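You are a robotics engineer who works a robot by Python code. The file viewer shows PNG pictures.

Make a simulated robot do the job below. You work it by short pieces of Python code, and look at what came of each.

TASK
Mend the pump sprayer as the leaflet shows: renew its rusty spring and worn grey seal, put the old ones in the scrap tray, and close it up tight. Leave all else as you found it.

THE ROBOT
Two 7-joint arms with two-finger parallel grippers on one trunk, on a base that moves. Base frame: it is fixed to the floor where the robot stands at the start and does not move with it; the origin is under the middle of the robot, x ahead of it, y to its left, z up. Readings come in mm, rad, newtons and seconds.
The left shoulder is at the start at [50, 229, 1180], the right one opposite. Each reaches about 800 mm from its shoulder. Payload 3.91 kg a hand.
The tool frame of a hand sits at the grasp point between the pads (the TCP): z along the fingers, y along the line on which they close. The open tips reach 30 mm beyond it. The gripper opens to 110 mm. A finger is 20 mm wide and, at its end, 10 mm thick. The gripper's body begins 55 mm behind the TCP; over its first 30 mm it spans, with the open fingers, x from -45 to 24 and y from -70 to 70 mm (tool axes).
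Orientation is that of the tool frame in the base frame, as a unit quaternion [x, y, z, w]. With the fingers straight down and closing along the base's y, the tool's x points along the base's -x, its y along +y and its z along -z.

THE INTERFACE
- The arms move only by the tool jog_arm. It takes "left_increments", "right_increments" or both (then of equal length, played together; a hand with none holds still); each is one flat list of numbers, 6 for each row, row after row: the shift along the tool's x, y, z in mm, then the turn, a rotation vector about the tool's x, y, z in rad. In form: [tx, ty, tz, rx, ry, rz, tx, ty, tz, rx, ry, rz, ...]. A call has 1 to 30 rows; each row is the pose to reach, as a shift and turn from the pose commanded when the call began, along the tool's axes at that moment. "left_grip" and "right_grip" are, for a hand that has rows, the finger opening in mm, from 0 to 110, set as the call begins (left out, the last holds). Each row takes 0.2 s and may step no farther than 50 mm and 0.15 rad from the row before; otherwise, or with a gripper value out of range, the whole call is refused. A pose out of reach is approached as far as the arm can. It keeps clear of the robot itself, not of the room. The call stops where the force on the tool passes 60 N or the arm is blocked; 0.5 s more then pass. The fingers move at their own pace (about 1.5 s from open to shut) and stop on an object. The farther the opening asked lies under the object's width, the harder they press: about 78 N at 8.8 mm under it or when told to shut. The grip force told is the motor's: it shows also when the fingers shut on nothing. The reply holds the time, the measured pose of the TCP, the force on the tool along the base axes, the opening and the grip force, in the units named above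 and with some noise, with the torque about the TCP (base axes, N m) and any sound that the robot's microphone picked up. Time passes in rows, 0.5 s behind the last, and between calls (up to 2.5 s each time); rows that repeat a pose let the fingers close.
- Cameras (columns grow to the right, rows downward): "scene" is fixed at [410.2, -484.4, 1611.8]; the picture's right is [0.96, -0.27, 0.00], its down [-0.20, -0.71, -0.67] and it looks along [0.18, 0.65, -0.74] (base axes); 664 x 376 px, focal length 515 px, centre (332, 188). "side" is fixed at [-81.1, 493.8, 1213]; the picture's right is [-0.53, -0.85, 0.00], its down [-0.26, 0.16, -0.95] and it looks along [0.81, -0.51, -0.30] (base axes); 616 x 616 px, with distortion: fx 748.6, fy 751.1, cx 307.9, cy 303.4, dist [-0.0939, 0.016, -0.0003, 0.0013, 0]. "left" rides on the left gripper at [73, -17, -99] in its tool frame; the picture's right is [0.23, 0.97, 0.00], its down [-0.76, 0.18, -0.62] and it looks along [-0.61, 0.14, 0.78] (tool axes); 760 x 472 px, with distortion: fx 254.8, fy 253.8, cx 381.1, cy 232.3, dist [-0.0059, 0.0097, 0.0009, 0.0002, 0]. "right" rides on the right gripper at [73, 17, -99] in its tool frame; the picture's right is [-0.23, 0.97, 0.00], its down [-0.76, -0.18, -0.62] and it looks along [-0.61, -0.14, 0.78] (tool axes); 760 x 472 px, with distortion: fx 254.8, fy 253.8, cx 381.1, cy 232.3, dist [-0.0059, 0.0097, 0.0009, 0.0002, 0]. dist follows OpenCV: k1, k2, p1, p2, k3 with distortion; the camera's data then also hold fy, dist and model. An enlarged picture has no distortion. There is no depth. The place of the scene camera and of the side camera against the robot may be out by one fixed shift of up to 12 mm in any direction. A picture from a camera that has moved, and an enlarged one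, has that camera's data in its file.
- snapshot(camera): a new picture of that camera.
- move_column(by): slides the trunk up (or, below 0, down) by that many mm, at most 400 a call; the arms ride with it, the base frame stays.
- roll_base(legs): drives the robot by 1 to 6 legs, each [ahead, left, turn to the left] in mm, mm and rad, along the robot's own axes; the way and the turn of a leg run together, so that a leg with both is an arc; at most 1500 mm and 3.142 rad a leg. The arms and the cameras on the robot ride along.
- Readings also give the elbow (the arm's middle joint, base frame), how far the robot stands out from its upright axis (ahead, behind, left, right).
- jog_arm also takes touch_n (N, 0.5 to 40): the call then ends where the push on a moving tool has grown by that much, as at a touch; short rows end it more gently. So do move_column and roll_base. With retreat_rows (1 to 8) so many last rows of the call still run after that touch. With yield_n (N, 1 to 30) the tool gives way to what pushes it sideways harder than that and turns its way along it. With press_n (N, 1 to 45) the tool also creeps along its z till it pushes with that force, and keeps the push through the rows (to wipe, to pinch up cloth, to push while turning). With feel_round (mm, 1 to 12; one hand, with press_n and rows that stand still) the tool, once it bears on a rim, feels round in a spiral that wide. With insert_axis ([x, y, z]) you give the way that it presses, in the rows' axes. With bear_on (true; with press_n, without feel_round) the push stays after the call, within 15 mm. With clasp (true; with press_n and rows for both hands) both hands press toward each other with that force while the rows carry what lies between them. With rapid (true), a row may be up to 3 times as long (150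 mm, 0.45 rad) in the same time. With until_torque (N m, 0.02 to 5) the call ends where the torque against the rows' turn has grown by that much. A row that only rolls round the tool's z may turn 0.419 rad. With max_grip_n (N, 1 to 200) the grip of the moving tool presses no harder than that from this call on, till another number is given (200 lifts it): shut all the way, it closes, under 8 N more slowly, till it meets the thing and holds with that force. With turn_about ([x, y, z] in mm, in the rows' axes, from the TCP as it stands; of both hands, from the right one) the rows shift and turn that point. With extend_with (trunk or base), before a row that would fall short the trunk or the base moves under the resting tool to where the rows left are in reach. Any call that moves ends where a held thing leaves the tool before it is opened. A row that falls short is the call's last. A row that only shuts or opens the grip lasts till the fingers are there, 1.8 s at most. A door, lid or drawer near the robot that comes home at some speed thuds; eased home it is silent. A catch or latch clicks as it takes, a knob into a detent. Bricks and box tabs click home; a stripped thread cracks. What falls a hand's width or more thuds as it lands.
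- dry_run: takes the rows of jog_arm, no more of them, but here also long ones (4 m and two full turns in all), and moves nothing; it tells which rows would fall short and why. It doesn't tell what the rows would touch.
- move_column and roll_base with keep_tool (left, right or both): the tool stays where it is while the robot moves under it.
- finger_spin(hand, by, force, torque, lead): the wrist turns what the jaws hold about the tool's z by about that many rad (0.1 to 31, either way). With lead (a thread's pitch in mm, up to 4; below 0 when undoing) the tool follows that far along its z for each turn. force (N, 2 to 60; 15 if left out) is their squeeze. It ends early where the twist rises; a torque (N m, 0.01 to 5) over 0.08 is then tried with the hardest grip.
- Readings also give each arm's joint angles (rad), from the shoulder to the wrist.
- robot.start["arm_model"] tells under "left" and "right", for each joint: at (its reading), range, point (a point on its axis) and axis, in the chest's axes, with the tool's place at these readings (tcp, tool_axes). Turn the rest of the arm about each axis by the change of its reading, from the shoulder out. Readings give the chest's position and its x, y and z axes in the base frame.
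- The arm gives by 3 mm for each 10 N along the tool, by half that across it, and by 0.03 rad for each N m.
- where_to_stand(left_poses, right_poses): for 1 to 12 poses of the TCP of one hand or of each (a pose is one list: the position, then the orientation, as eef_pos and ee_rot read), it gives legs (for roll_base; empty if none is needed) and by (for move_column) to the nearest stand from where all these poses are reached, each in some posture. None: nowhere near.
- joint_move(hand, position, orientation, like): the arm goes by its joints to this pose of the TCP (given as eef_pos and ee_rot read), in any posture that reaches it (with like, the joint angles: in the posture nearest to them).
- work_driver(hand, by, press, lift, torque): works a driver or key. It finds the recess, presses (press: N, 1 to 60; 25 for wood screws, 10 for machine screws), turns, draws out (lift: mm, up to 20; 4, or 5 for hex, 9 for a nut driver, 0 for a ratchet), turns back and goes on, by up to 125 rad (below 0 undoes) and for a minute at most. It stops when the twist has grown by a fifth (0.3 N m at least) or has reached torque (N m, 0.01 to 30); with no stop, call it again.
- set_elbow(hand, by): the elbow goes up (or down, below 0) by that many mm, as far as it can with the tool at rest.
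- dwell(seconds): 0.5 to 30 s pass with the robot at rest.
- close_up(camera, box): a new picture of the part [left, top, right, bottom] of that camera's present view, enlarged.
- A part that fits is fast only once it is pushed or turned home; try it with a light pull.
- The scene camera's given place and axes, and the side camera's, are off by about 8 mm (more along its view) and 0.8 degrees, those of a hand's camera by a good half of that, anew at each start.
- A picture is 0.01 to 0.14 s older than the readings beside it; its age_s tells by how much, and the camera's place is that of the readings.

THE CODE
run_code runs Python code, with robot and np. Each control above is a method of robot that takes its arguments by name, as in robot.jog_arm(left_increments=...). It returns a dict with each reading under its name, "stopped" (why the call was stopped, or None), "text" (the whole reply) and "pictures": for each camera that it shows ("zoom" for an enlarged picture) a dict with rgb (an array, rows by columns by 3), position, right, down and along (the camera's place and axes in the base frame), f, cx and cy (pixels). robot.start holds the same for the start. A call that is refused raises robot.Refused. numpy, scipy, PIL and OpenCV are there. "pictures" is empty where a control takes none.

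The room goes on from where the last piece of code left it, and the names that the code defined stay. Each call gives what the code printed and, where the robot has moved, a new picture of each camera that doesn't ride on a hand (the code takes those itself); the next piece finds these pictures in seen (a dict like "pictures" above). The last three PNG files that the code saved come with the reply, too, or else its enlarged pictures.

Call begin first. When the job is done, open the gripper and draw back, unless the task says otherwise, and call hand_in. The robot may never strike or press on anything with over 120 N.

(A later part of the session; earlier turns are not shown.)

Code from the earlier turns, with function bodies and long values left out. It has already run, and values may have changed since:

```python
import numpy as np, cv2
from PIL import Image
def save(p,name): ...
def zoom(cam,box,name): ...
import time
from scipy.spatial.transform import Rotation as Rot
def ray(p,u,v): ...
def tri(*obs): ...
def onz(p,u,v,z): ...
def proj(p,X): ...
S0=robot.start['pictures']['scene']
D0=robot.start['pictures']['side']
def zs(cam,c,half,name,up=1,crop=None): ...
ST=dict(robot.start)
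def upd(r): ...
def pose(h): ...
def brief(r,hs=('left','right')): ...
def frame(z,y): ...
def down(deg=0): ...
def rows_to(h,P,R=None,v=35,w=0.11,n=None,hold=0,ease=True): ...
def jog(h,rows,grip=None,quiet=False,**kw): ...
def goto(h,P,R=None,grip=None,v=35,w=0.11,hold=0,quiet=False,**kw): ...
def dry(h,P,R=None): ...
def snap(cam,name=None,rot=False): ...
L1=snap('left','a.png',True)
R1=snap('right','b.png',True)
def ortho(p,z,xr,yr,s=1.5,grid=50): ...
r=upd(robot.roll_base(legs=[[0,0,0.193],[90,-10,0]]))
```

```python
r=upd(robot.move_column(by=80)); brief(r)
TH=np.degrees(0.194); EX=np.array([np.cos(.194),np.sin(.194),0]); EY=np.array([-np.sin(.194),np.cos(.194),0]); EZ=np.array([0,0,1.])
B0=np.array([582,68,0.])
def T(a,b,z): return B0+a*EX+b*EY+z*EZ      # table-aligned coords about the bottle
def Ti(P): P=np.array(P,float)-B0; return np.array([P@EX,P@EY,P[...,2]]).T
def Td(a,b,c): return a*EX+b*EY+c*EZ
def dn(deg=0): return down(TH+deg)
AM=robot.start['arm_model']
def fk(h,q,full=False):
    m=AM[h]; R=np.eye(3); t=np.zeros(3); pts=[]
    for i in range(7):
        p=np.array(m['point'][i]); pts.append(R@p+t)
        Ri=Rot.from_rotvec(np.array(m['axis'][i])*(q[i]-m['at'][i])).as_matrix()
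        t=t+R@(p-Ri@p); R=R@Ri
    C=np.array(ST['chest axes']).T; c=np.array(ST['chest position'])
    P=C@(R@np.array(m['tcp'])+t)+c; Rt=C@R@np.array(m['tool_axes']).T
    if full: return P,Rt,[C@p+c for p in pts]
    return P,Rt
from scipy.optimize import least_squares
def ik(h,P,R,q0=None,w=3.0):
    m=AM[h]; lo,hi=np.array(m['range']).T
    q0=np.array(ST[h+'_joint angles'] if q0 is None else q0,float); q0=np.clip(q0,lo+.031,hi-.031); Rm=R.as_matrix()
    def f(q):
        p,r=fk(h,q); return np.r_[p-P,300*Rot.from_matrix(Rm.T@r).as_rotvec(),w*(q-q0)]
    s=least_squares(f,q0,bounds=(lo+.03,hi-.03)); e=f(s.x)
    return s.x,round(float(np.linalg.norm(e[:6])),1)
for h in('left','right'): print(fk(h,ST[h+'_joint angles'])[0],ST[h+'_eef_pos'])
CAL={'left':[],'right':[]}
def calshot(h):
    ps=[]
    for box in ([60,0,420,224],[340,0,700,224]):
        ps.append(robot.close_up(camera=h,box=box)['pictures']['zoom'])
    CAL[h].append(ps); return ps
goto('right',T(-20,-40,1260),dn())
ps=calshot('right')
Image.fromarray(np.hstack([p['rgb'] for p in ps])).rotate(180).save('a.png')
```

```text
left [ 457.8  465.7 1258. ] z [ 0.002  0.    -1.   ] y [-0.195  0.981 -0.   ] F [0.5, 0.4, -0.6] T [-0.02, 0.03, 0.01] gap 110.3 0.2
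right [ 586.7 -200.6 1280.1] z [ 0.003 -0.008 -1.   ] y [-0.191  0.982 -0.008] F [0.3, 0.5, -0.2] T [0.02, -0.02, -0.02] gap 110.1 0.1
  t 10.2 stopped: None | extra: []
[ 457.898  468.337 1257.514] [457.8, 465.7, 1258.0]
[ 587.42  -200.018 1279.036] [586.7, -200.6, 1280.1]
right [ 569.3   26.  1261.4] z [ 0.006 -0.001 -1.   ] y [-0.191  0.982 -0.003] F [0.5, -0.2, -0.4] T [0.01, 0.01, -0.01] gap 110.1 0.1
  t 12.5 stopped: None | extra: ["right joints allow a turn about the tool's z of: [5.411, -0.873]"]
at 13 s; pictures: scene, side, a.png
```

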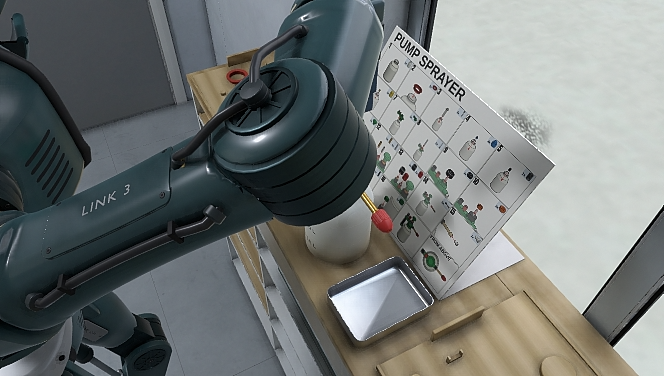

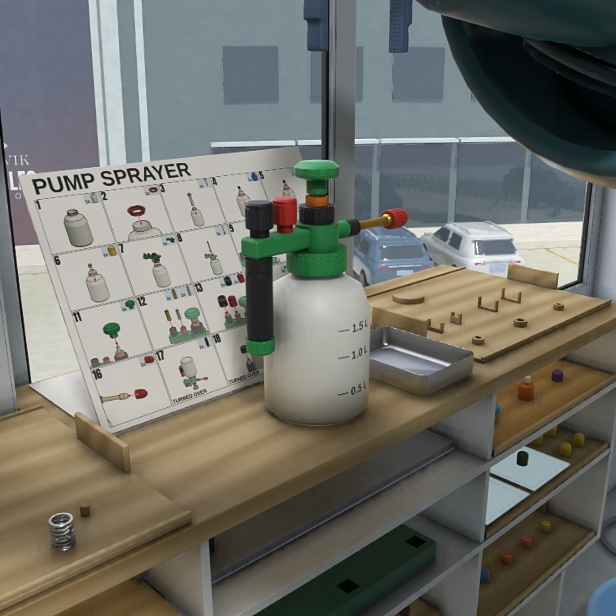

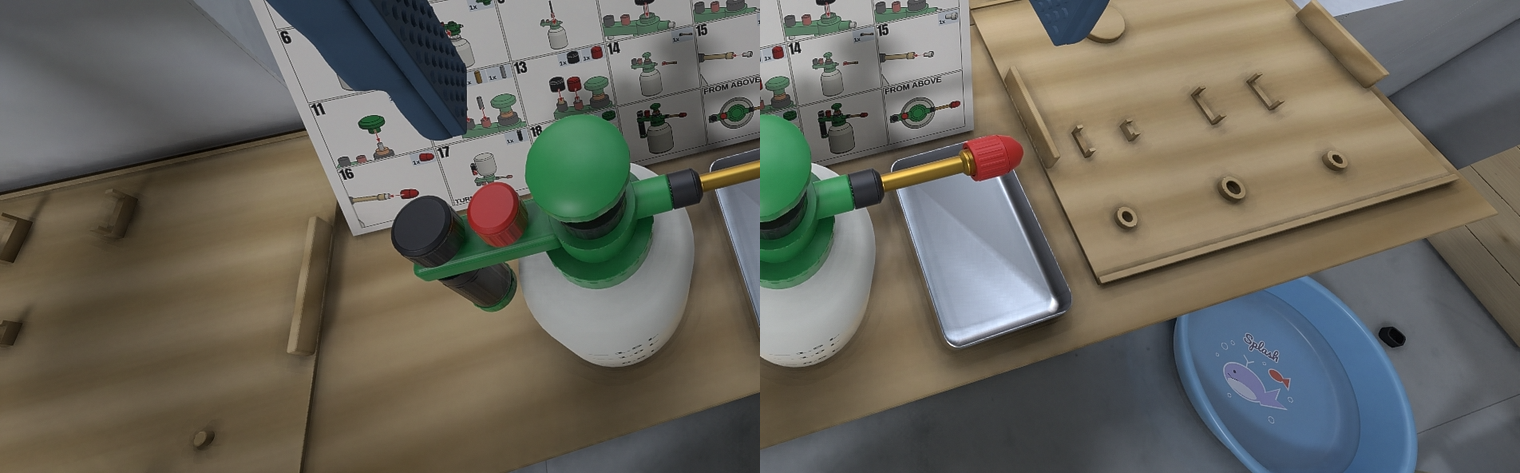

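```python
D_sp=zoom('side',[235,150,415,330],'a.png')
D_bt=zoom('side',[225,250,405,430],'b.png')
D_lf=[robot.close_up(camera='side',box=b)['pictures']['zoom'] for b in ([15,140,215,340],[60,240,260,440],[130,135,330,335])]
def tilt(R,axis,deg): return Rot.from_rotvec(np.array(axis)*np.radians(deg))*R
views=[(T(20,-60,1250),dn(40)),(T(40,40,1260),dn(-50)),(T(-20,-60,1240),tilt(dn(-90),EY,-30)),(T(-60,-80,1230),tilt(dn(-180),EY,-65)),(T(-190,-140,1120),tilt(tilt(dn(-180),EY,-90),EZ,15))]
q=None
for P,R in views:
    q,e=ik('right',P,R,q); print(q,e)
```

```text
[ 1.991  0.353 -1.652  1.255 -1.215  1.753 -2.921] 0.0
[ 2.04  -0.012 -1.784  0.853 -1.077  1.723 -1.418] 0.1
[ 2.158  0.565 -1.772  1.908 -1.575  1.395 -0.233] 0.1
[ 1.729  0.704 -1.495  2.44  -2.489  1.735  1.624] 0.1
[ 2.03  -0.079 -2.536  2.483 -2.832  1.977  2.764] 137.8
at 13 s; pictures: a.png, b.png
```

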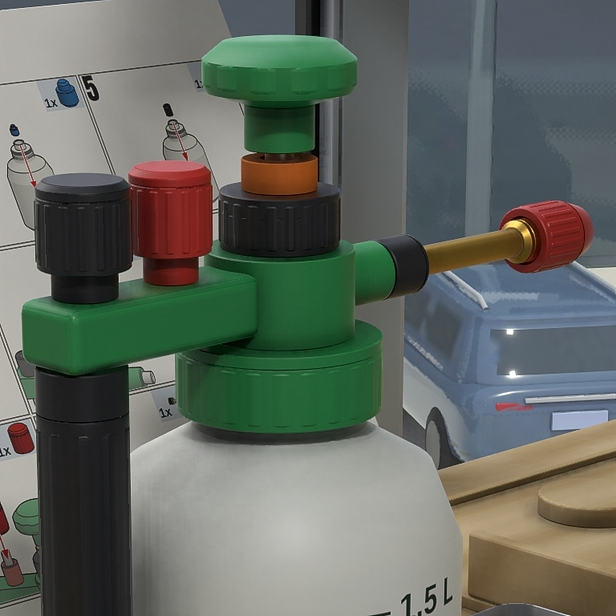

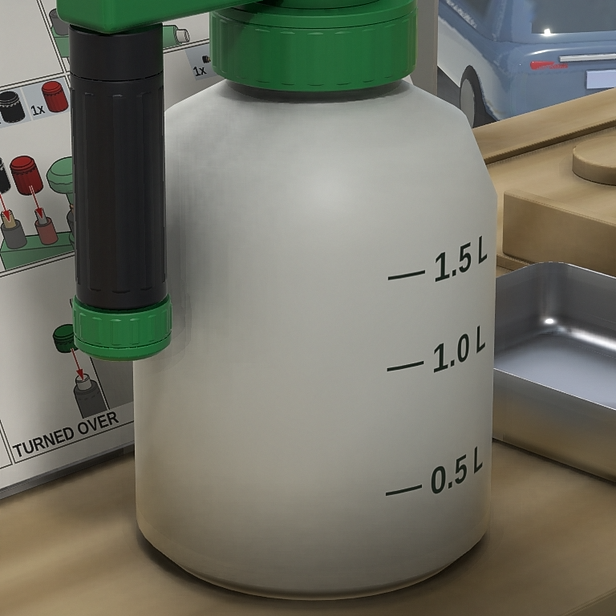

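```python
ims=[]
for P,R in views[:4]:
    r=goto('right',P,R,hold=2)
    if r['stopped']: break
    ps=calshot('right'); ims.append(np.hstack([p['rgb'] for p in ps])[::-1,::-1])
Image.fromarray(np.vstack(ims)).resize((1140,354*len(ims))).save('a.png')
```

```text
right [ 614.    11.4 1250.1] z [-0.008  0.003 -1.   ] y [-0.785  0.62   0.008] F [0.0, 0.1, 0.8] T [0.0, 0.0, 0.02] gap 110.1 0.0
  t 14.4 stopped: None | extra: ['left_mean force: [-0.16, 0.07, 0.39]', 'right_mean force: [0.03, -0.14, 0.06]', "right joints allow a turn about the tool's z of: [6.283, 0.0]"]
right [ 611.7  115.7 1258.4] z [ 0.006 -0.    -1.   ] y [0.631 0.775 0.004] F [0.5, -0.5, -0.3] T [-0.01, 0.03, 0.03] gap 110.1 0.1
  t 18.1 stopped: None | extra: ['left_mean force: [0.03, -0.11, 0.5]', 'right_mean force: [0.05, -0.01, 0.35]', "right joints allow a turn about the tool's z of: [4.538, -1.571]"]
right [ 576.7    5.4 1240.6] z [ 0.49   0.1   -0.866] y [0.85  0.166 0.5  ] F [1.0, 0.2, 0.1] T [0.01, -0.02, 0.02] gap 110.1 0.1
  t 20.1 stopped: None | extra: ['left_mean force: [-0.17, 0.51, 0.08]', 'right_mean force: [0.08, -0.05, -0.13]', "right joints allow a turn about the tool's z of: [3.491, -2.618]"]
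right [ 537.7  -20.4 1230. ] z [ 0.887  0.172 -0.428] y [ 0.191 -0.982  0.   ] F [-0.4, 0.1, 0.3] T [0.05, -0.01, -0.01] gap 110.1 0.1
  t 23.9 stopped: None | extra: ['left_mean force: [0.18, 0.06, -0.14]', 'right_mean force: [-0.33, -0.21, -0.03]', "right joints allow a turn about the tool's z of: [1.92, -5.411]"]
at 24 s; pictures: scene, side, a.png
```

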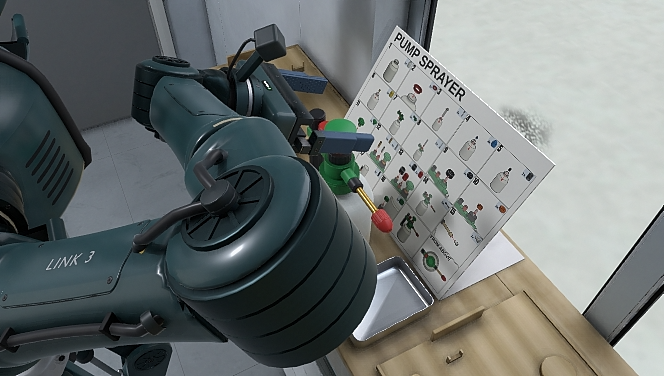

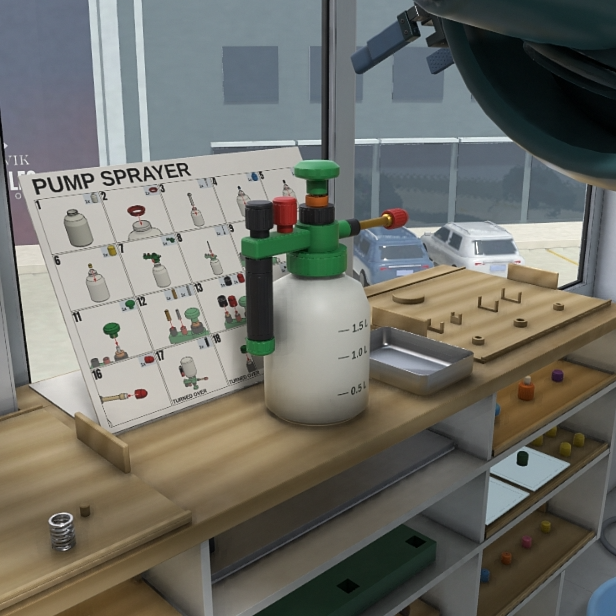

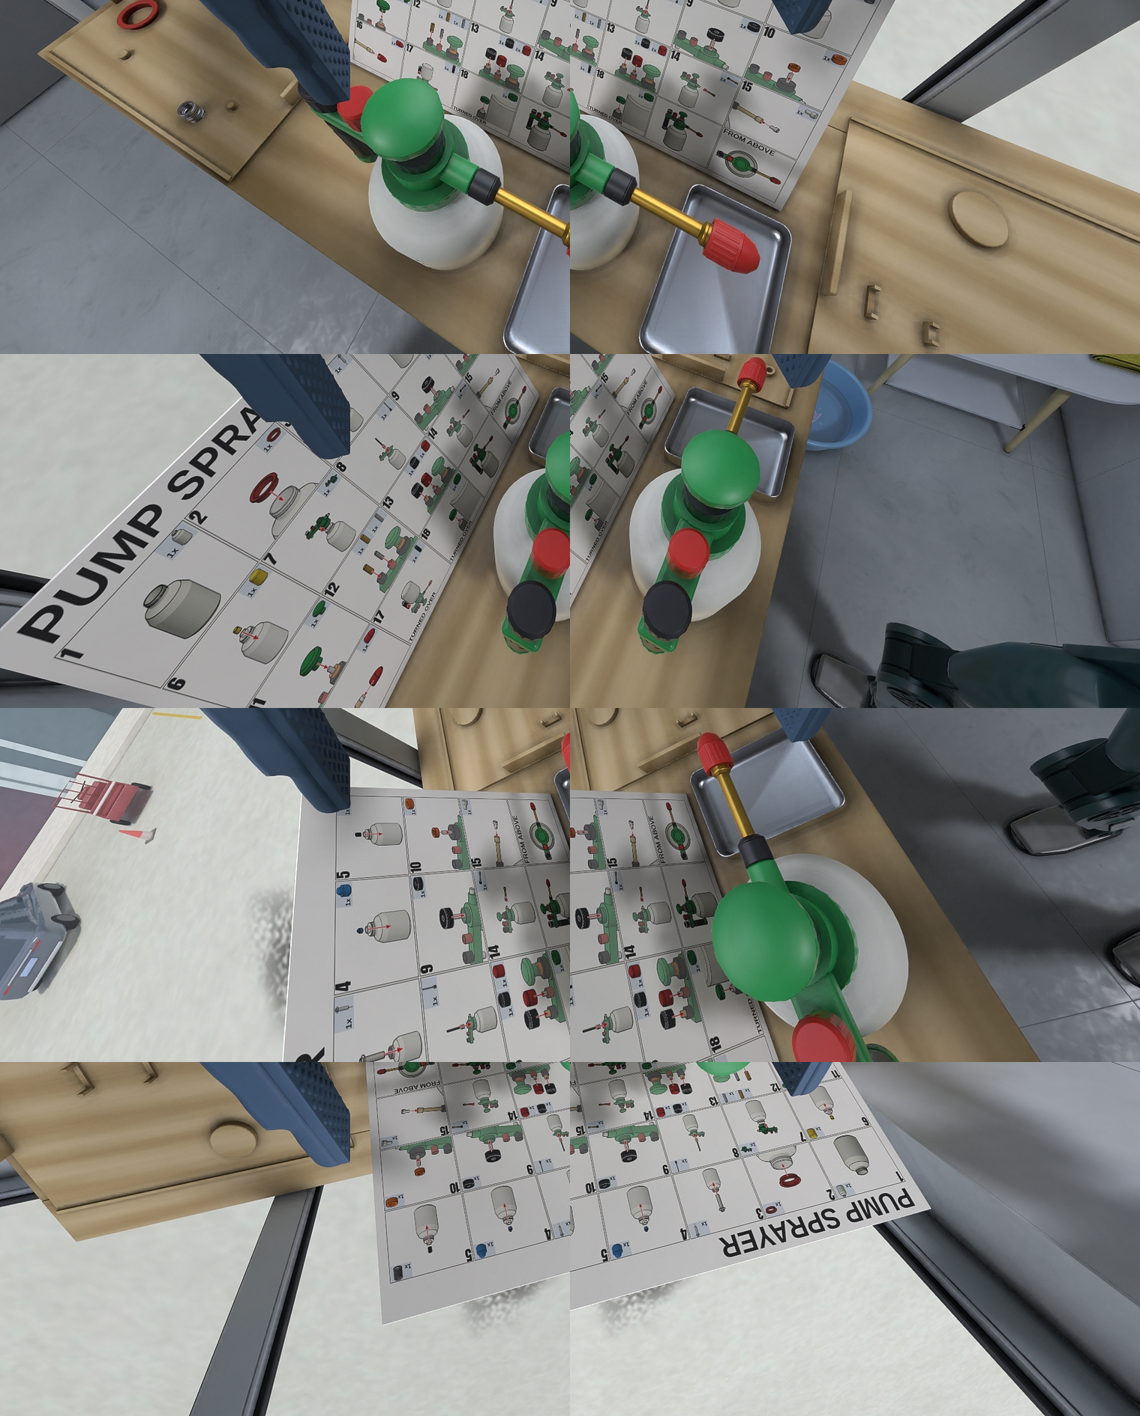

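```python
p=snap('right','a.png')
REF=robot.close_up(camera='right',box=[275,85,560,262])['pictures']['zoom']; save(REF,'b.png')
zs('right',(400,130),(63,39),'c.png',1.6)
```

```text
6.01 times; it has an f, cx and cy of its own
at 24 s; pictures: a.png, b.png, c.png
```

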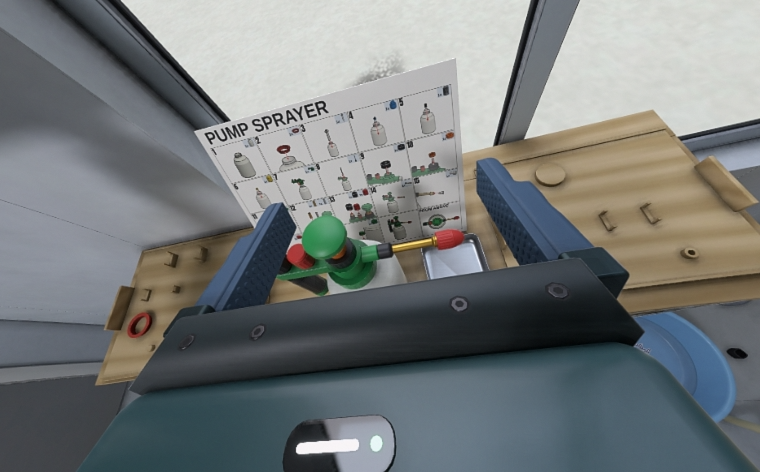

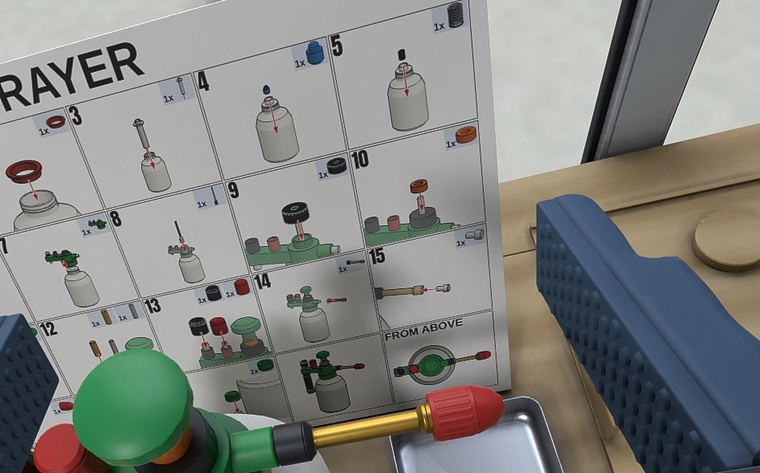

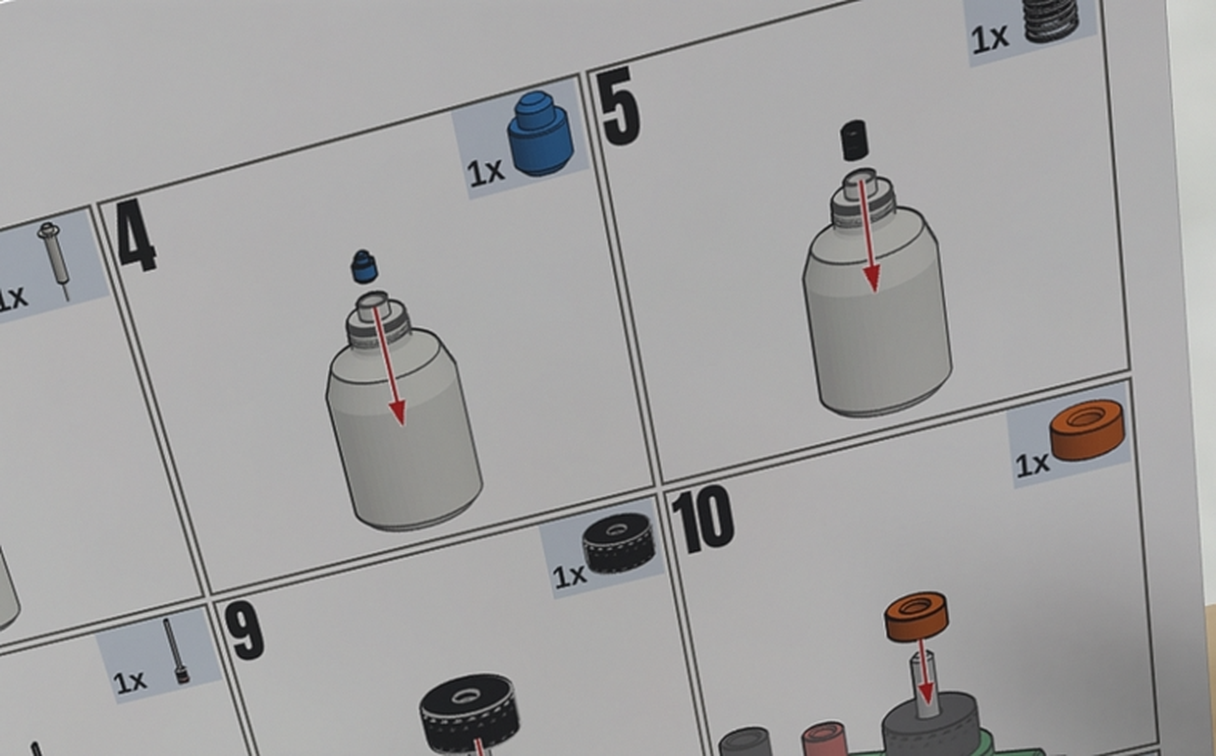

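```python
def framex(z,x):
    z=np.array(z,float); z/=np.linalg.norm(z); x=np.array(x,float); x-=z*(x@z); x/=np.linalg.norm(x)
    return Rot.from_matrix(np.stack([x,np.cross(z,x),z],1))
vr=[(T(40,-150,1200),framex(Td(.6,.45,-.65),EZ)),(T(60,-120,1220),framex(Td(.45,.2,-.85),Td(0,-1,0))),(T(90,-120,1220),framex(Td(.35,0,-.9),Td(-1,-.3,0)))]
q=None
for P,R in vr:
    q,e=ik('right',P,R,q); print(q,e)
ims=[]
for P,R in vr:
    r=goto('right',P,R,hold=2)
    if r['stopped']: break
    ps=calshot('right'); ims.append(np.hstack([p['rgb'] for p in ps])[::-1,::-1])
goto('right',T(-80,-330,1230),dn())
Image.fromarray(np.vstack(ims)).resize((1140,354*len(ims))).save('a.png')
vl=[(T(20,130,1250),dn(0)),(T(30,130,1250),dn(-20)),(T(40,60,1250),dn(50)),(T(0,120,1240),tilt(dn(90),EY,-30)),(T(-40,120,1230),tilt(dn(180),EY,-60)),(T(30,190,1200),framex(Td(.6,-.45,-.65),EZ)),(T(50,150,1220),framex(Td(.45,-.2,-.85),Td(0,1,0))),(T(80,140,1220),framex(Td(.35,0,-.9),Td(-1,.3,0)))]
q=None
for P,R in vl:
    q,e=ik('left',P,R,q); print(q,e)
```

```text
[ 1.907  1.048 -1.768  1.929 -1.625  0.772  0.324] 0.2
[ 2.076  0.714 -1.866  1.666 -1.452  1.123  2.475] 0.1
[ 2.262  0.245 -2.536  1.015 -0.574  1.142  2.972] 87.0
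right [ 649.8  -72.5 1200.7] z [ 0.507  0.558 -0.657] y [ 0.741 -0.672  0.002] F [0.3, 0.5, 0.0] T [0.01, -0.03, -0.01] gap 110.1 0.0
  t 26.1 stopped: None | extra: ['left_mean force: [-0.26, 0.36, -0.46]', 'right_mean force: [0.48, 0.04, -0.05]', "right joints allow a turn about the tool's z of: [2.793, -3.316]"]
right [ 663.8  -39.  1219.6] z [ 0.415  0.292 -0.862] y [-0.865 -0.166 -0.473] F [0.4, -0.1, 0.0] T [0.0, 0.02, -0.03] gap 110.1 0.1
  t 30.5 stopped: None | extra: ['left_mean force: [-0.16, 0.01, 0.27]', 'right_mean force: [0.09, 0.21, -0.06]', "right joints allow a turn about the tool's z of: [0.698, -5.411]"]
right [ 682.3  -35.6 1221.5] z [ 0.41   0.146 -0.9  ] y [-0.801  0.531 -0.278] F [0.2, -0.1, -0.6] T [0.0, 0.0, 0.01] gap 110.1 0.2
  t 33.0 stopped: None | extra: ['right hand out of reach, approached as far as the arm can: row 8 (row 8: joint 3, 7 at its end (1 is at the shoulder); short by 2.0 mm and 0.122 rad)', "right joints allow a turn about the tool's z of: [0.0, -6.109]"]
right [ 681.2  -41.  1220.8] z [ 0.401  0.143 -0.905] y [-0.797  0.54  -0.268] F [0.1, -0.4, 1.0] T [0.0, 0.01, -0.02] gap 110.1 0.1
  t 33.7 stopped: None | extra: ['right hand out of reach, approached as far as the arm can: row 1 (row 1: joint 3, 7 at its end (1 is at the shoulder); short by 18.0 mm and 0.07 rad)', "right joints allow a turn about the tool's z of: [0.0, -6.109]"]
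[ 1.934  0.354 -1.55   1.255 -1.287  1.812 -2.202] 0.0
[ 1.917  0.33  -1.533  1.198 -1.314  1.826 -2.583] 0.0
[ 1.957  0.106 -1.622  0.979 -1.243  1.775 -1.371] 0.0
[ 1.977  0.527 -1.579  1.819 -1.686  1.531 -0.276] 0.1
[ 1.563  0.557 -1.297  2.29  -2.474  1.828  1.478] 0.1
[ 1.333  0.939 -1.05   1.988 -1.877  1.123  0.386] 0.1
[ 1.441  0.544 -0.977  1.694 -1.951  1.677  2.516] 0.1
[ 1.284 -0.025 -0.27   1.125 -2.832  1.977  2.972] 86.9
at 34 s; pictures: scene, side, a.png
```

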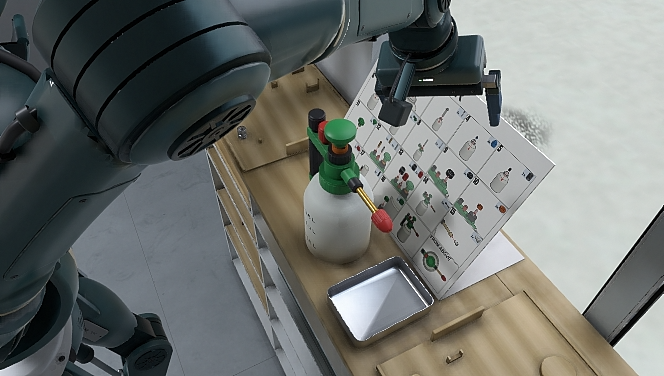

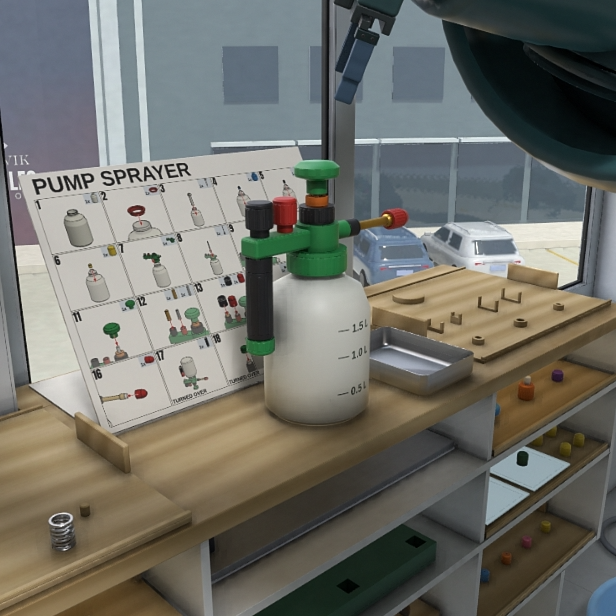

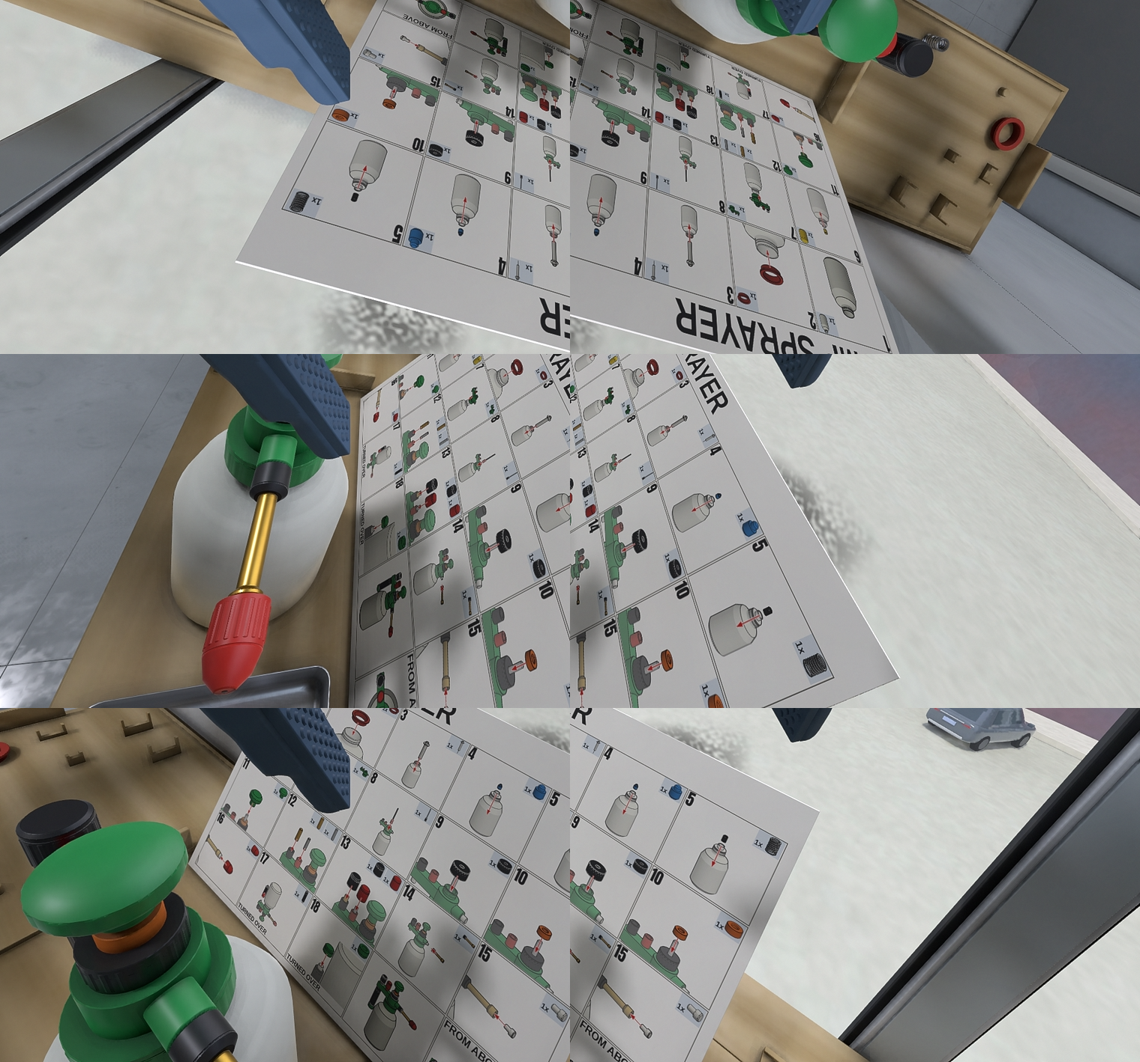

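```python
def bad(r): return bool(r['stopped']) or 'out of reach' in r['text']
for P,R in [(T(20,-180,1260),dn(-230)),(T(-40,-260,1250),dn(-120)),(T(-80,-330,1230),dn(0))]:
    r=goto('right',P,R)
    if bad(r): break
print(ST['right_joint angles'])
ims=[]
if not bad(r):
  for P,R in vl[:7]:
    r=goto('left',P,R,hold=2)
    if bad(r): break
    ps=calshot('left'); ims.append(np.hstack([p['rgb'] for p in ps])[::-1,::-1])
  Image.fromarray(np.vstack(ims)).resize((760,236*len(ims))).save('a.png')
```

```text
right [ 638.8 -104.2 1258.6] z [-0.001 -0.002 -1.   ] y [-0.626 -0.779  0.002] F [-0.5, -0.2, -0.3] T [-0.01, -0.03, -0.04] gap 110.1 0.0
  t 36.8 stopped: None | extra: ["right joints allow a turn about the tool's z of: [1.571, -4.538]"]
right [ 589.7 -195.2 1253.3] z [ 0.  0. -1.] y [ 0.948 -0.32   0.   ] F [1.0, -0.1, 0.5] T [0.01, -0.01, 0.03] gap 110.1 0.0
  t 40.7 stopped: None | extra: ["right joints allow a turn about the tool's z of: [3.491, -2.618]"]
right [ 567.6 -270.6 1229.1] z [-0.     0.004 -1.   ] y [-0.187  0.982  0.004] F [-0.7, -0.4, 0.0] T [0.01, 0.01, -0.03] gap 110.1 0.0
  t 45.1 stopped: None | extra: ["right joints allow a turn about the tool's z of: [5.585, -0.349]"]
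[2.103, 1.18, -1.721, 1.745, -1.306, 1.871, -2.546]
left [ 576.   201.3 1250.3] z [ 0.002  0.    -1.   ] y [-0.195  0.981 -0.   ] F [0.2, 0.2, 0.0] T [0.02, -0.01, 0.01] gap 110.3 0.0
  t 47.7 stopped: None | extra: ['left_mean force: [0.34, -0.12, -0.13]', 'right_mean force: [-0.13, -0.09, 0.26]', "left joints allow a turn about the tool's z of: [0.698, -5.585]"]
left [ 585.7  200.1 1248.5] z [-0.    -0.002 -1.   ] y [ 0.156  0.988 -0.002] F [-0.1, -0.1, 0.2] T [0.0, -0.01, 0.02] gap 110.3 0.0
  t 49.0 stopped: None | extra: ['left_mean force: [0.06, 0.08, 0.44]', 'right_mean force: [-0.02, -0.04, -0.09]', "left joints allow a turn about the tool's z of: [0.349, -5.934]"]
left [ 608.9  134.3 1252.6] z [-0.008 -0.002 -1.   ] y [-0.874  0.486  0.006] F [0.1, 0.5, 0.8] T [0.0, 0.02, 0.02] gap 110.3 0.1
  t 51.9 stopped: None | extra: ['left_mean force: [-0.19, -0.26, 0.63]', 'right_mean force: [0.03, 0.07, -0.46]', "left joints allow a turn about the tool's z of: [1.571, -4.712]"]
left [ 559.4  185.7 1238.9] z [ 0.495  0.097 -0.863] y [-0.847 -0.165 -0.505] F [-0.4, -0.2, -0.4] T [-0.03, -0.01, -0.03] gap 110.3 0.1
  t 54.1 stopped: None | extra: ['left_mean force: [-0.58, 0.45, -0.07]', 'right_mean force: [-0.15, 0.15, -0.13]', "left joints allow a turn about the tool's z of: [2.618, -3.142]"]
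left [ 519.1  178.6 1229.3] z [ 0.85   0.173 -0.498] y [ 0.197 -0.98  -0.003] F [-0.8, 0.3, -0.1] T [0.0, 0.01, -0.02] gap 110.3 0.0
  t 57.6 stopped: None | extra: ['left_mean force: [0.05, 0.04, -0.23]', 'right_mean force: [0.38, -0.3, -0.07]', "left joints allow a turn about the tool's z of: [5.411, -1.745]"]
left [ 574.1  258.8 1201.1] z [ 0.68  -0.333 -0.654] y [-0.437 -0.899  0.004] F [-0.1, -0.3, -0.4] T [0.02, 0.0, -0.03] gap 110.3 0.1
  t 59.5 stopped: None | extra: ['left_mean force: [0.28, 0.41, 0.56]', 'right_mean force: [-0.41, -0.32, -0.45]', "left joints allow a turn about the tool's z of: [3.491, -2.443]"]
left [ 603.1  224.8 1219.5] z [ 0.485 -0.107 -0.868] y [0.869 0.171 0.464] F [0.2, -0.1, -0.4] T [0.01, 0.01, 0.0] gap 110.3 0.1
  t 64.0 stopped: None | extra: ['left_mean force: [0.15, 0.44, 0.04]', 'right_mean force: [0.04, 0.34, -0.31]', "left joints allow a turn about the tool's z of: [5.585, -0.349]"]
at 64 s; pictures: scene, side, a.png
```

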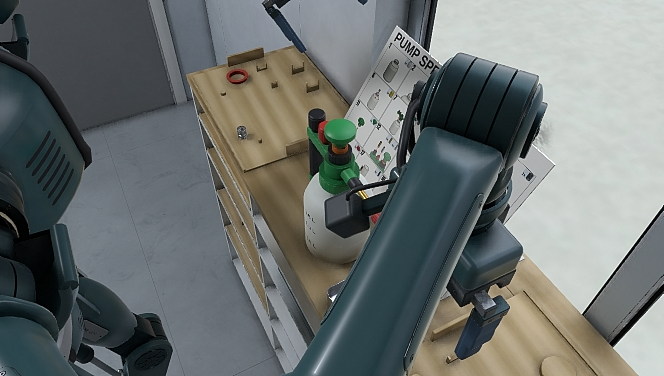

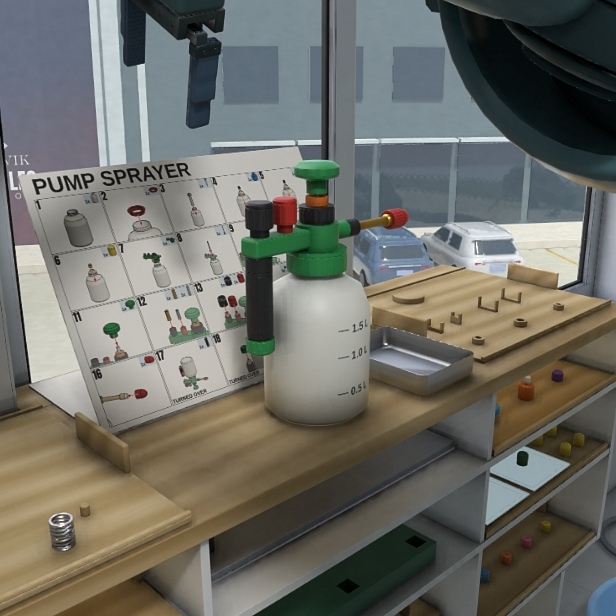

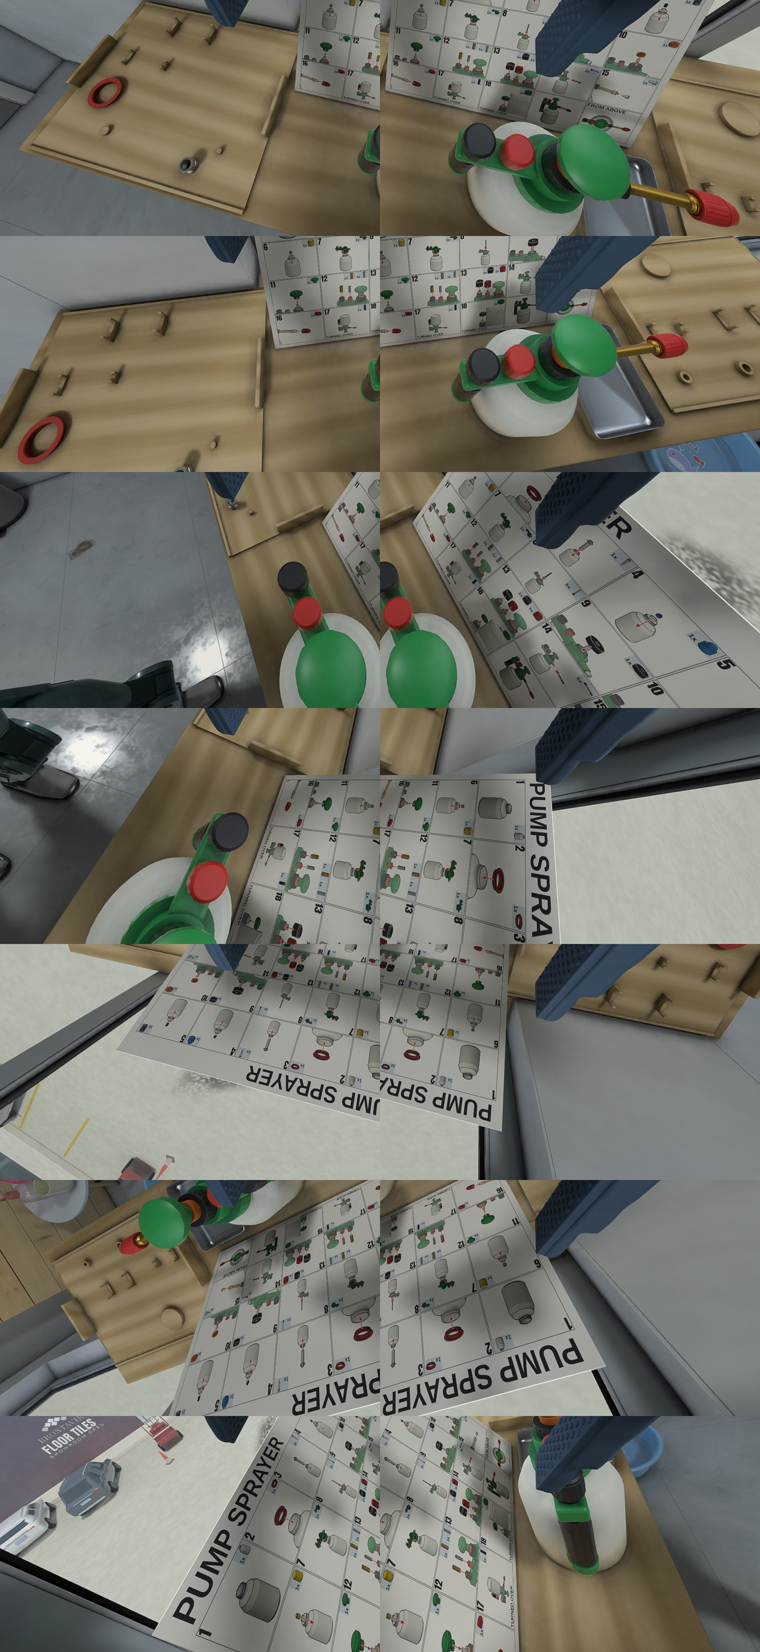

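```python
S_lf=[S0, robot.start['pictures']['scene']]
LO=np.array([628,300,845.]); LU=-EY; LV=np.array([141.5,31.4,259.5]); LV-=LU*(LV@LU); LV/=np.linalg.norm(LV); LN=np.cross(LU,LV)
SC=2.5
def camR(p): 
    U,_,Vt=np.linalg.svd(np.stack([p['right'],p['down'],p['along']],1).astype(float)); return U@Vt
def rect(p):
    a,b=np.meshgrid(np.arange(0,420,1/SC),np.arange(297,0,-1/SC))
    P=LO+a.reshape(-1,1)*LU+b.reshape(-1,1)*LV
    c=(P-p['position'])@camR(p); u=p['f']*c[:,0]/c[:,2]+p['cx']; v=p.get('fy',p['f'])*c[:,1]/c[:,2]+p['cy']; u[c[:,2]<1]=-9
    u=u.reshape(a.shape).astype('f4'); v=v.reshape(a.shape).astype('f4')
    g=cv2.remap(cv2.cvtColor(np.ascontiguousarray(p['rgb']),cv2.COLOR_RGB2GRAY),u,v,cv2.INTER_CUBIC)
    H,W=p['rgb'].shape[:2]; m=((u>4)&(u<W-5)&(v>4)&(v<H-5)).astype('u1')*255
    return g,m,u,v
imgs=[]; vid=0
for h in ('left','right'):
    for ps in CAL[h]:
        for p in ps: imgs.append(dict(cam=h,view=vid,p=p))
        vid+=1
NV=vid
for p in D_lf: imgs.append(dict(cam='side',view=-1,p=p))
imgs.append(dict(cam='scene',view=-2,p=S0))
sift=cv2.SIFT_create(contrastThreshold=0.025)
from scipy.ndimage import map_coordinates
for I in imgs:
    g,m,u,v=rect(I['p']); g=cv2.GaussianBlur(g,(0,0),1.0)
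    k,d=sift.detectAndCompute(g,cv2.erode(m,np.ones((9,9),'u1')))
    xy=np.array([q.pt for q in k]).reshape(-1,2)-0.25
    I['xy']=xy; I['d']=d; p=I['p']
    uu=map_coordinates(u,xy[:,::-1].T,order=1); vv=map_coordinates(v,xy[:,::-1].T,order=1)
    I['n']=np.c_[(uu-p['cx'])/p['f'],(vv-p['cy'])/p.get('fy',p['f']),np.ones(len(uu))]; I['R']=camR(p); I['o']=np.array(p['position'],float)
bf=cv2.BFMatcher(); pairs=[]
for i,A in enumerate(imgs):
    for j,B in enumerate(imgs):
        if j<=i or A['view']==B['view'] or len(A['xy'])<10 or len(B['xy'])<10: continue
        ms=[m for m,n in bf.knnMatch(A['d'],B['d'],k=2) if m.distance<0.75*n.distance and np.linalg.norm(A['xy'][m.queryIdx]-B['xy'][m.trainIdx])<35*SC]
        if len(ms)<14: continue
        a=np.array([m.queryIdx for m in ms]); b=np.array([m.trainIdx for m in ms])
        Hm,inl=cv2.findHomography(A['xy'][a],B['xy'][b],cv2.RANSAC,1.5)
        if Hm is None or inl.sum()<12: continue
        s=np.where(inl.ravel())[0]; s=s[np.random.permutation(len(s))[:40]]
        pairs.append((i,j,a[s],b[s]))
print(len(pairs),sum(len(p[2]) for p in pairs),{c:sum(1 for p in pairs if c in(imgs[p[0]]['cam'],imgs[p[1]]['cam'])) for c in('left','right','side','scene')})
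CI={'left':0,'right':1,'side':2,'scene':3}
def res(x):
    n=LN+x[24]*LU+x[25]*LV; n/=np.linalg.norm(n); o0=LO+210*LU+150*LV+x[26]*LN; pts=[]
    for I in imgs:
        c=x[6*CI[I['cam']]:][:6]; R=I['R']@Rot.from_rotvec(c[3:]).as_matrix(); o=I['o']+I['R']@c[:3]
        if I['view']>=0:
            e=x[27+6*I['view']:][:6]; R=Rot.from_rotvec(e[3:]).as_matrix()@R; o=o+e[:3]
        pts.append((R,o))
    out=[]
    for i,j,a,b in pairs:
        X=[]
        for k,s in((i,a),(j,b)):
            R,o=pts[k]; d=imgs[k]['n'][s]@R.T; X.append(o+d*(((o0-o)@n)/(d@n))[:,None])
        e=X[0]-X[1]; out.append(np.c_[e@LU,e@LV].ravel()/0.5)
    pr=x[:24]/np.tile([8,8,8,.014,.014,.014],4); pv=x[27:]/np.tile([.15,.15,.15,.0005,.0005,.0005],NV)
    return np.r_[np.concatenate(out),pr,pv]
x0=np.zeros(27+6*NV); xs=np.r_[np.tile([1,1,1,.003,.003,.003],4),.003,.003,1,np.tile([1,1,1,.003,.003,.003],NV)]
t0=time.time(); sol=least_squares(res,x0,x_scale=xs,max_nfev=12); print(time.time()-t0)
X=sol.x; rr=res(X)[:-24-6*NV]*.5; print('rms',rr.std())
sd=np.sqrt(np.diag(np.linalg.inv(sol.jac.T@sol.jac)))
for c,i in CI.items(): print(c,X[6*i:6*i+3],np.degrees(X[6*i+3:6*i+6]),'sd',sd[6*i:6*i+3],np.degrees(sd[6*i+3:6*i+6]))
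print(X[24:27]); E=X[27:].reshape(-1,6); print(np.c_[E[:,:3],np.degrees(E[:,3:])])
```

```text
491 19294 {'left': 320, 'right': 353, 'side': 84, 'scene': 31}
28.344723224639893
rms 0.17287790133357483
left [3.02  0.828 5.978] [ 0.055  0.059 -0.271] sd [0.075 0.107 0.209] [0.013 0.014 0.02 ]
right [ 1.714 -2.031  0.371] [-0.4    0.107  0.111] sd [0.071 0.108 0.212] [0.012 0.013 0.019]
side [-0.038  0.011  3.171] [ 0.193 -0.305  0.062] sd [0.441 0.368 0.462] [0.02  0.027 0.016]
scene [ 0.556 -9.698 -2.661] [-0.262  0.461 -0.376] sd [0.379 0.367 0.473] [0.022 0.022 0.02 ]
[ 0.009  0.014 -5.401]
[[-0.201 -0.172  0.322  0.048 -0.009  0.013]
 [-0.212  0.251  0.584  0.01  -0.005 -0.012]
 [-0.125  0.071  0.033 -0.013  0.039  0.077]
 [ 0.35  -0.374 -0.382 -0.031  0.008 -0.061]
 [ 0.322 -0.235 -0.949  0.053  0.019 -0.002]
 [ 0.112  0.5    0.105 -0.025  0.065  0.03 ]
 [ 0.004 -0.214  0.115  0.007  0.074 -0.061]
 [ 0.07   0.596 -0.564  0.033 -0.024  0.015]
 [ 0.112 -0.017 -0.359 -0.001 -0.065  0.007]
 [-0.137  0.125  0.413 -0.102  0.023 -0.028]
 [ 0.136 -0.369 -0.642  0.038  0.045 -0.008]
 [ 0.145 -0.4    0.184  0.002 -0.078 -0.029]
 [-0.277  0.232  0.153  0.048 -0.068 -0.002]
 [ 0.273  0.04   1.035 -0.014  0.097  0.101]
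 [-0.575 -0.034 -0.051  0.036 -0.012 -0.031]]
at 64 s; pictures: none, as the robot has not moved
```

```python
CC={c:X[6*i:6*i+6].copy() for c,i in CI.items()}
def fix(p,cam):
    if p.get('fixed'): return p
    R0=camR(p); c=CC[cam]; R=R0@Rot.from_rotvec(c[3:]).as_matrix(); q=dict(p)
    q.update(position=np.array(p['position'],float)+R0@c[:3],right=R[:,0],down=R[:,1],along=R[:,2],fixed=True); return q
def shot(cam,box=None):
    if box is None: return fix(robot.snapshot(camera=cam)['pictures'][cam],cam)
    return fix(robot.close_up(camera=cam,box=[float(b) for b in box])['pictures']['zoom'],cam)
WH={'left':(760,472),'right':(760,472),'side':(616,616),'scene':(664,376)}
def look(cam,P,size,name=None):
    """enlarged picture about 3D point P, 'size' mm high"""
    p=shot(cam); u,v=proj(p,P); dist=(np.array(P)-p['position'])@p['along']; W,H=WH[cam]
    hh=max(size/2*p['f']/dist,H/12.5); hw=hh*W/H
    hh=min(hh,H/2); hw=min(hw,W/2)
    u=np.clip(u,hw,W-hw); v=np.clip(v,hh,H-hh)
    q=shot(cam,[round(u-hw),round(v-hh),round(u+hw),round(v+hh)])
    if name: save(q,name)
    return q
def circ(c,r,axis=(0,0,1),n=72):
    a=np.array(axis,float); a/=np.linalg.norm(a); e1=np.cross(a,[0.3,0.5,0.1]); e1/=np.linalg.norm(e1); e2=np.cross(a,e1); t=np.linspace(0,2*np.pi,n,endpoint=False)
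    return np.array(c)+r*(np.outer(np.cos(t),e1)+np.outer(np.sin(t),e2))
def overlay(p,sets,name=None,up=1.5,col=(255,255,0)):
    im=cv2.resize(np.ascontiguousarray(p['rgb']),None,fx=up,fy=up,interpolation=cv2.INTER_CUBIC)
    for s in sets:
        for u,v in np.atleast_2d(proj(p,s)):
            if abs(u)<5000 and abs(v)<5000: cv2.circle(im,(int(round(((u+.5)*up-.5)*16)),int(round(((v+.5)*up-.5)*16))),14,col,-1,cv2.LINE_AA,4)
    if name: Image.fromarray(im).save(name)
    return im
def elev(p,c,ar,zr,s=4,grid=10):
    """picture mapped on the upright plane through c that faces the camera"""
    n=np.array(c,float)-p['position']; n[2]=0; n/=np.linalg.norm(n); e=np.cross(n,EZ)
    A,Z=np.meshgrid(np.arange(ar[0],ar[1],1/s),np.arange(zr[1],zr[0],-1/s))
    P=np.array([c[0],c[1],0])+A.reshape(-1,1)*e+Z.reshape(-1,1)*EZ
    cc=(P-p['position'])@camR(p); u=p['f']*cc[:,0]/cc[:,2]+p['cx']; v=p.get('fy',p['f'])*cc[:,1]/cc[:,2]+p['cy']
    im=cv2.remap(np.ascontiguousarray(p['rgb']),u.reshape(A.shape).astype('f4'),v.reshape(A.shape).astype('f4'),cv2.INTER_CUBIC)
    for z in range(int(np.ceil(zr[0]/grid))*grid,int(zr[1]),grid):
        r=min(int(round((zr[1]-z)*s)),im.shape[0]-1); im[r,::4]=(0,255,255); cv2.putText(im,str(z),(2,r-2),0,0.4,(255,255,0),1)
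    for a in range(int(np.ceil(ar[0]/grid))*grid,int(ar[1]),grid):
        k=min(int(round((a-ar[0])*s)),im.shape[1]-1); im[::4,k]=(0,255,255); cv2.putText(im,str(a),(k+2,12),0,0.4,(255,255,0),1)
    return im
S0f=fix(S0,'scene'); D_spf=fix(D_sp,'side'); D_btf=fix(D_bt,'side')
# knob blob in several views
pL=fix(CAL['left'][2][1],'left'); print(pL['position'])
save(pL,'c.png')
Image.fromarray(elev(D_spf,B0,(-90,110),(970,1130),5)).save('a.png')
Image.fromarray(elev(D_btf,B0,(-90,90),(820,1040),4)).save('b.png')
```

```text
[ 588.689   66.831 1347.74 ]
at 64 s; pictures: c.png, a.png, b.png
```

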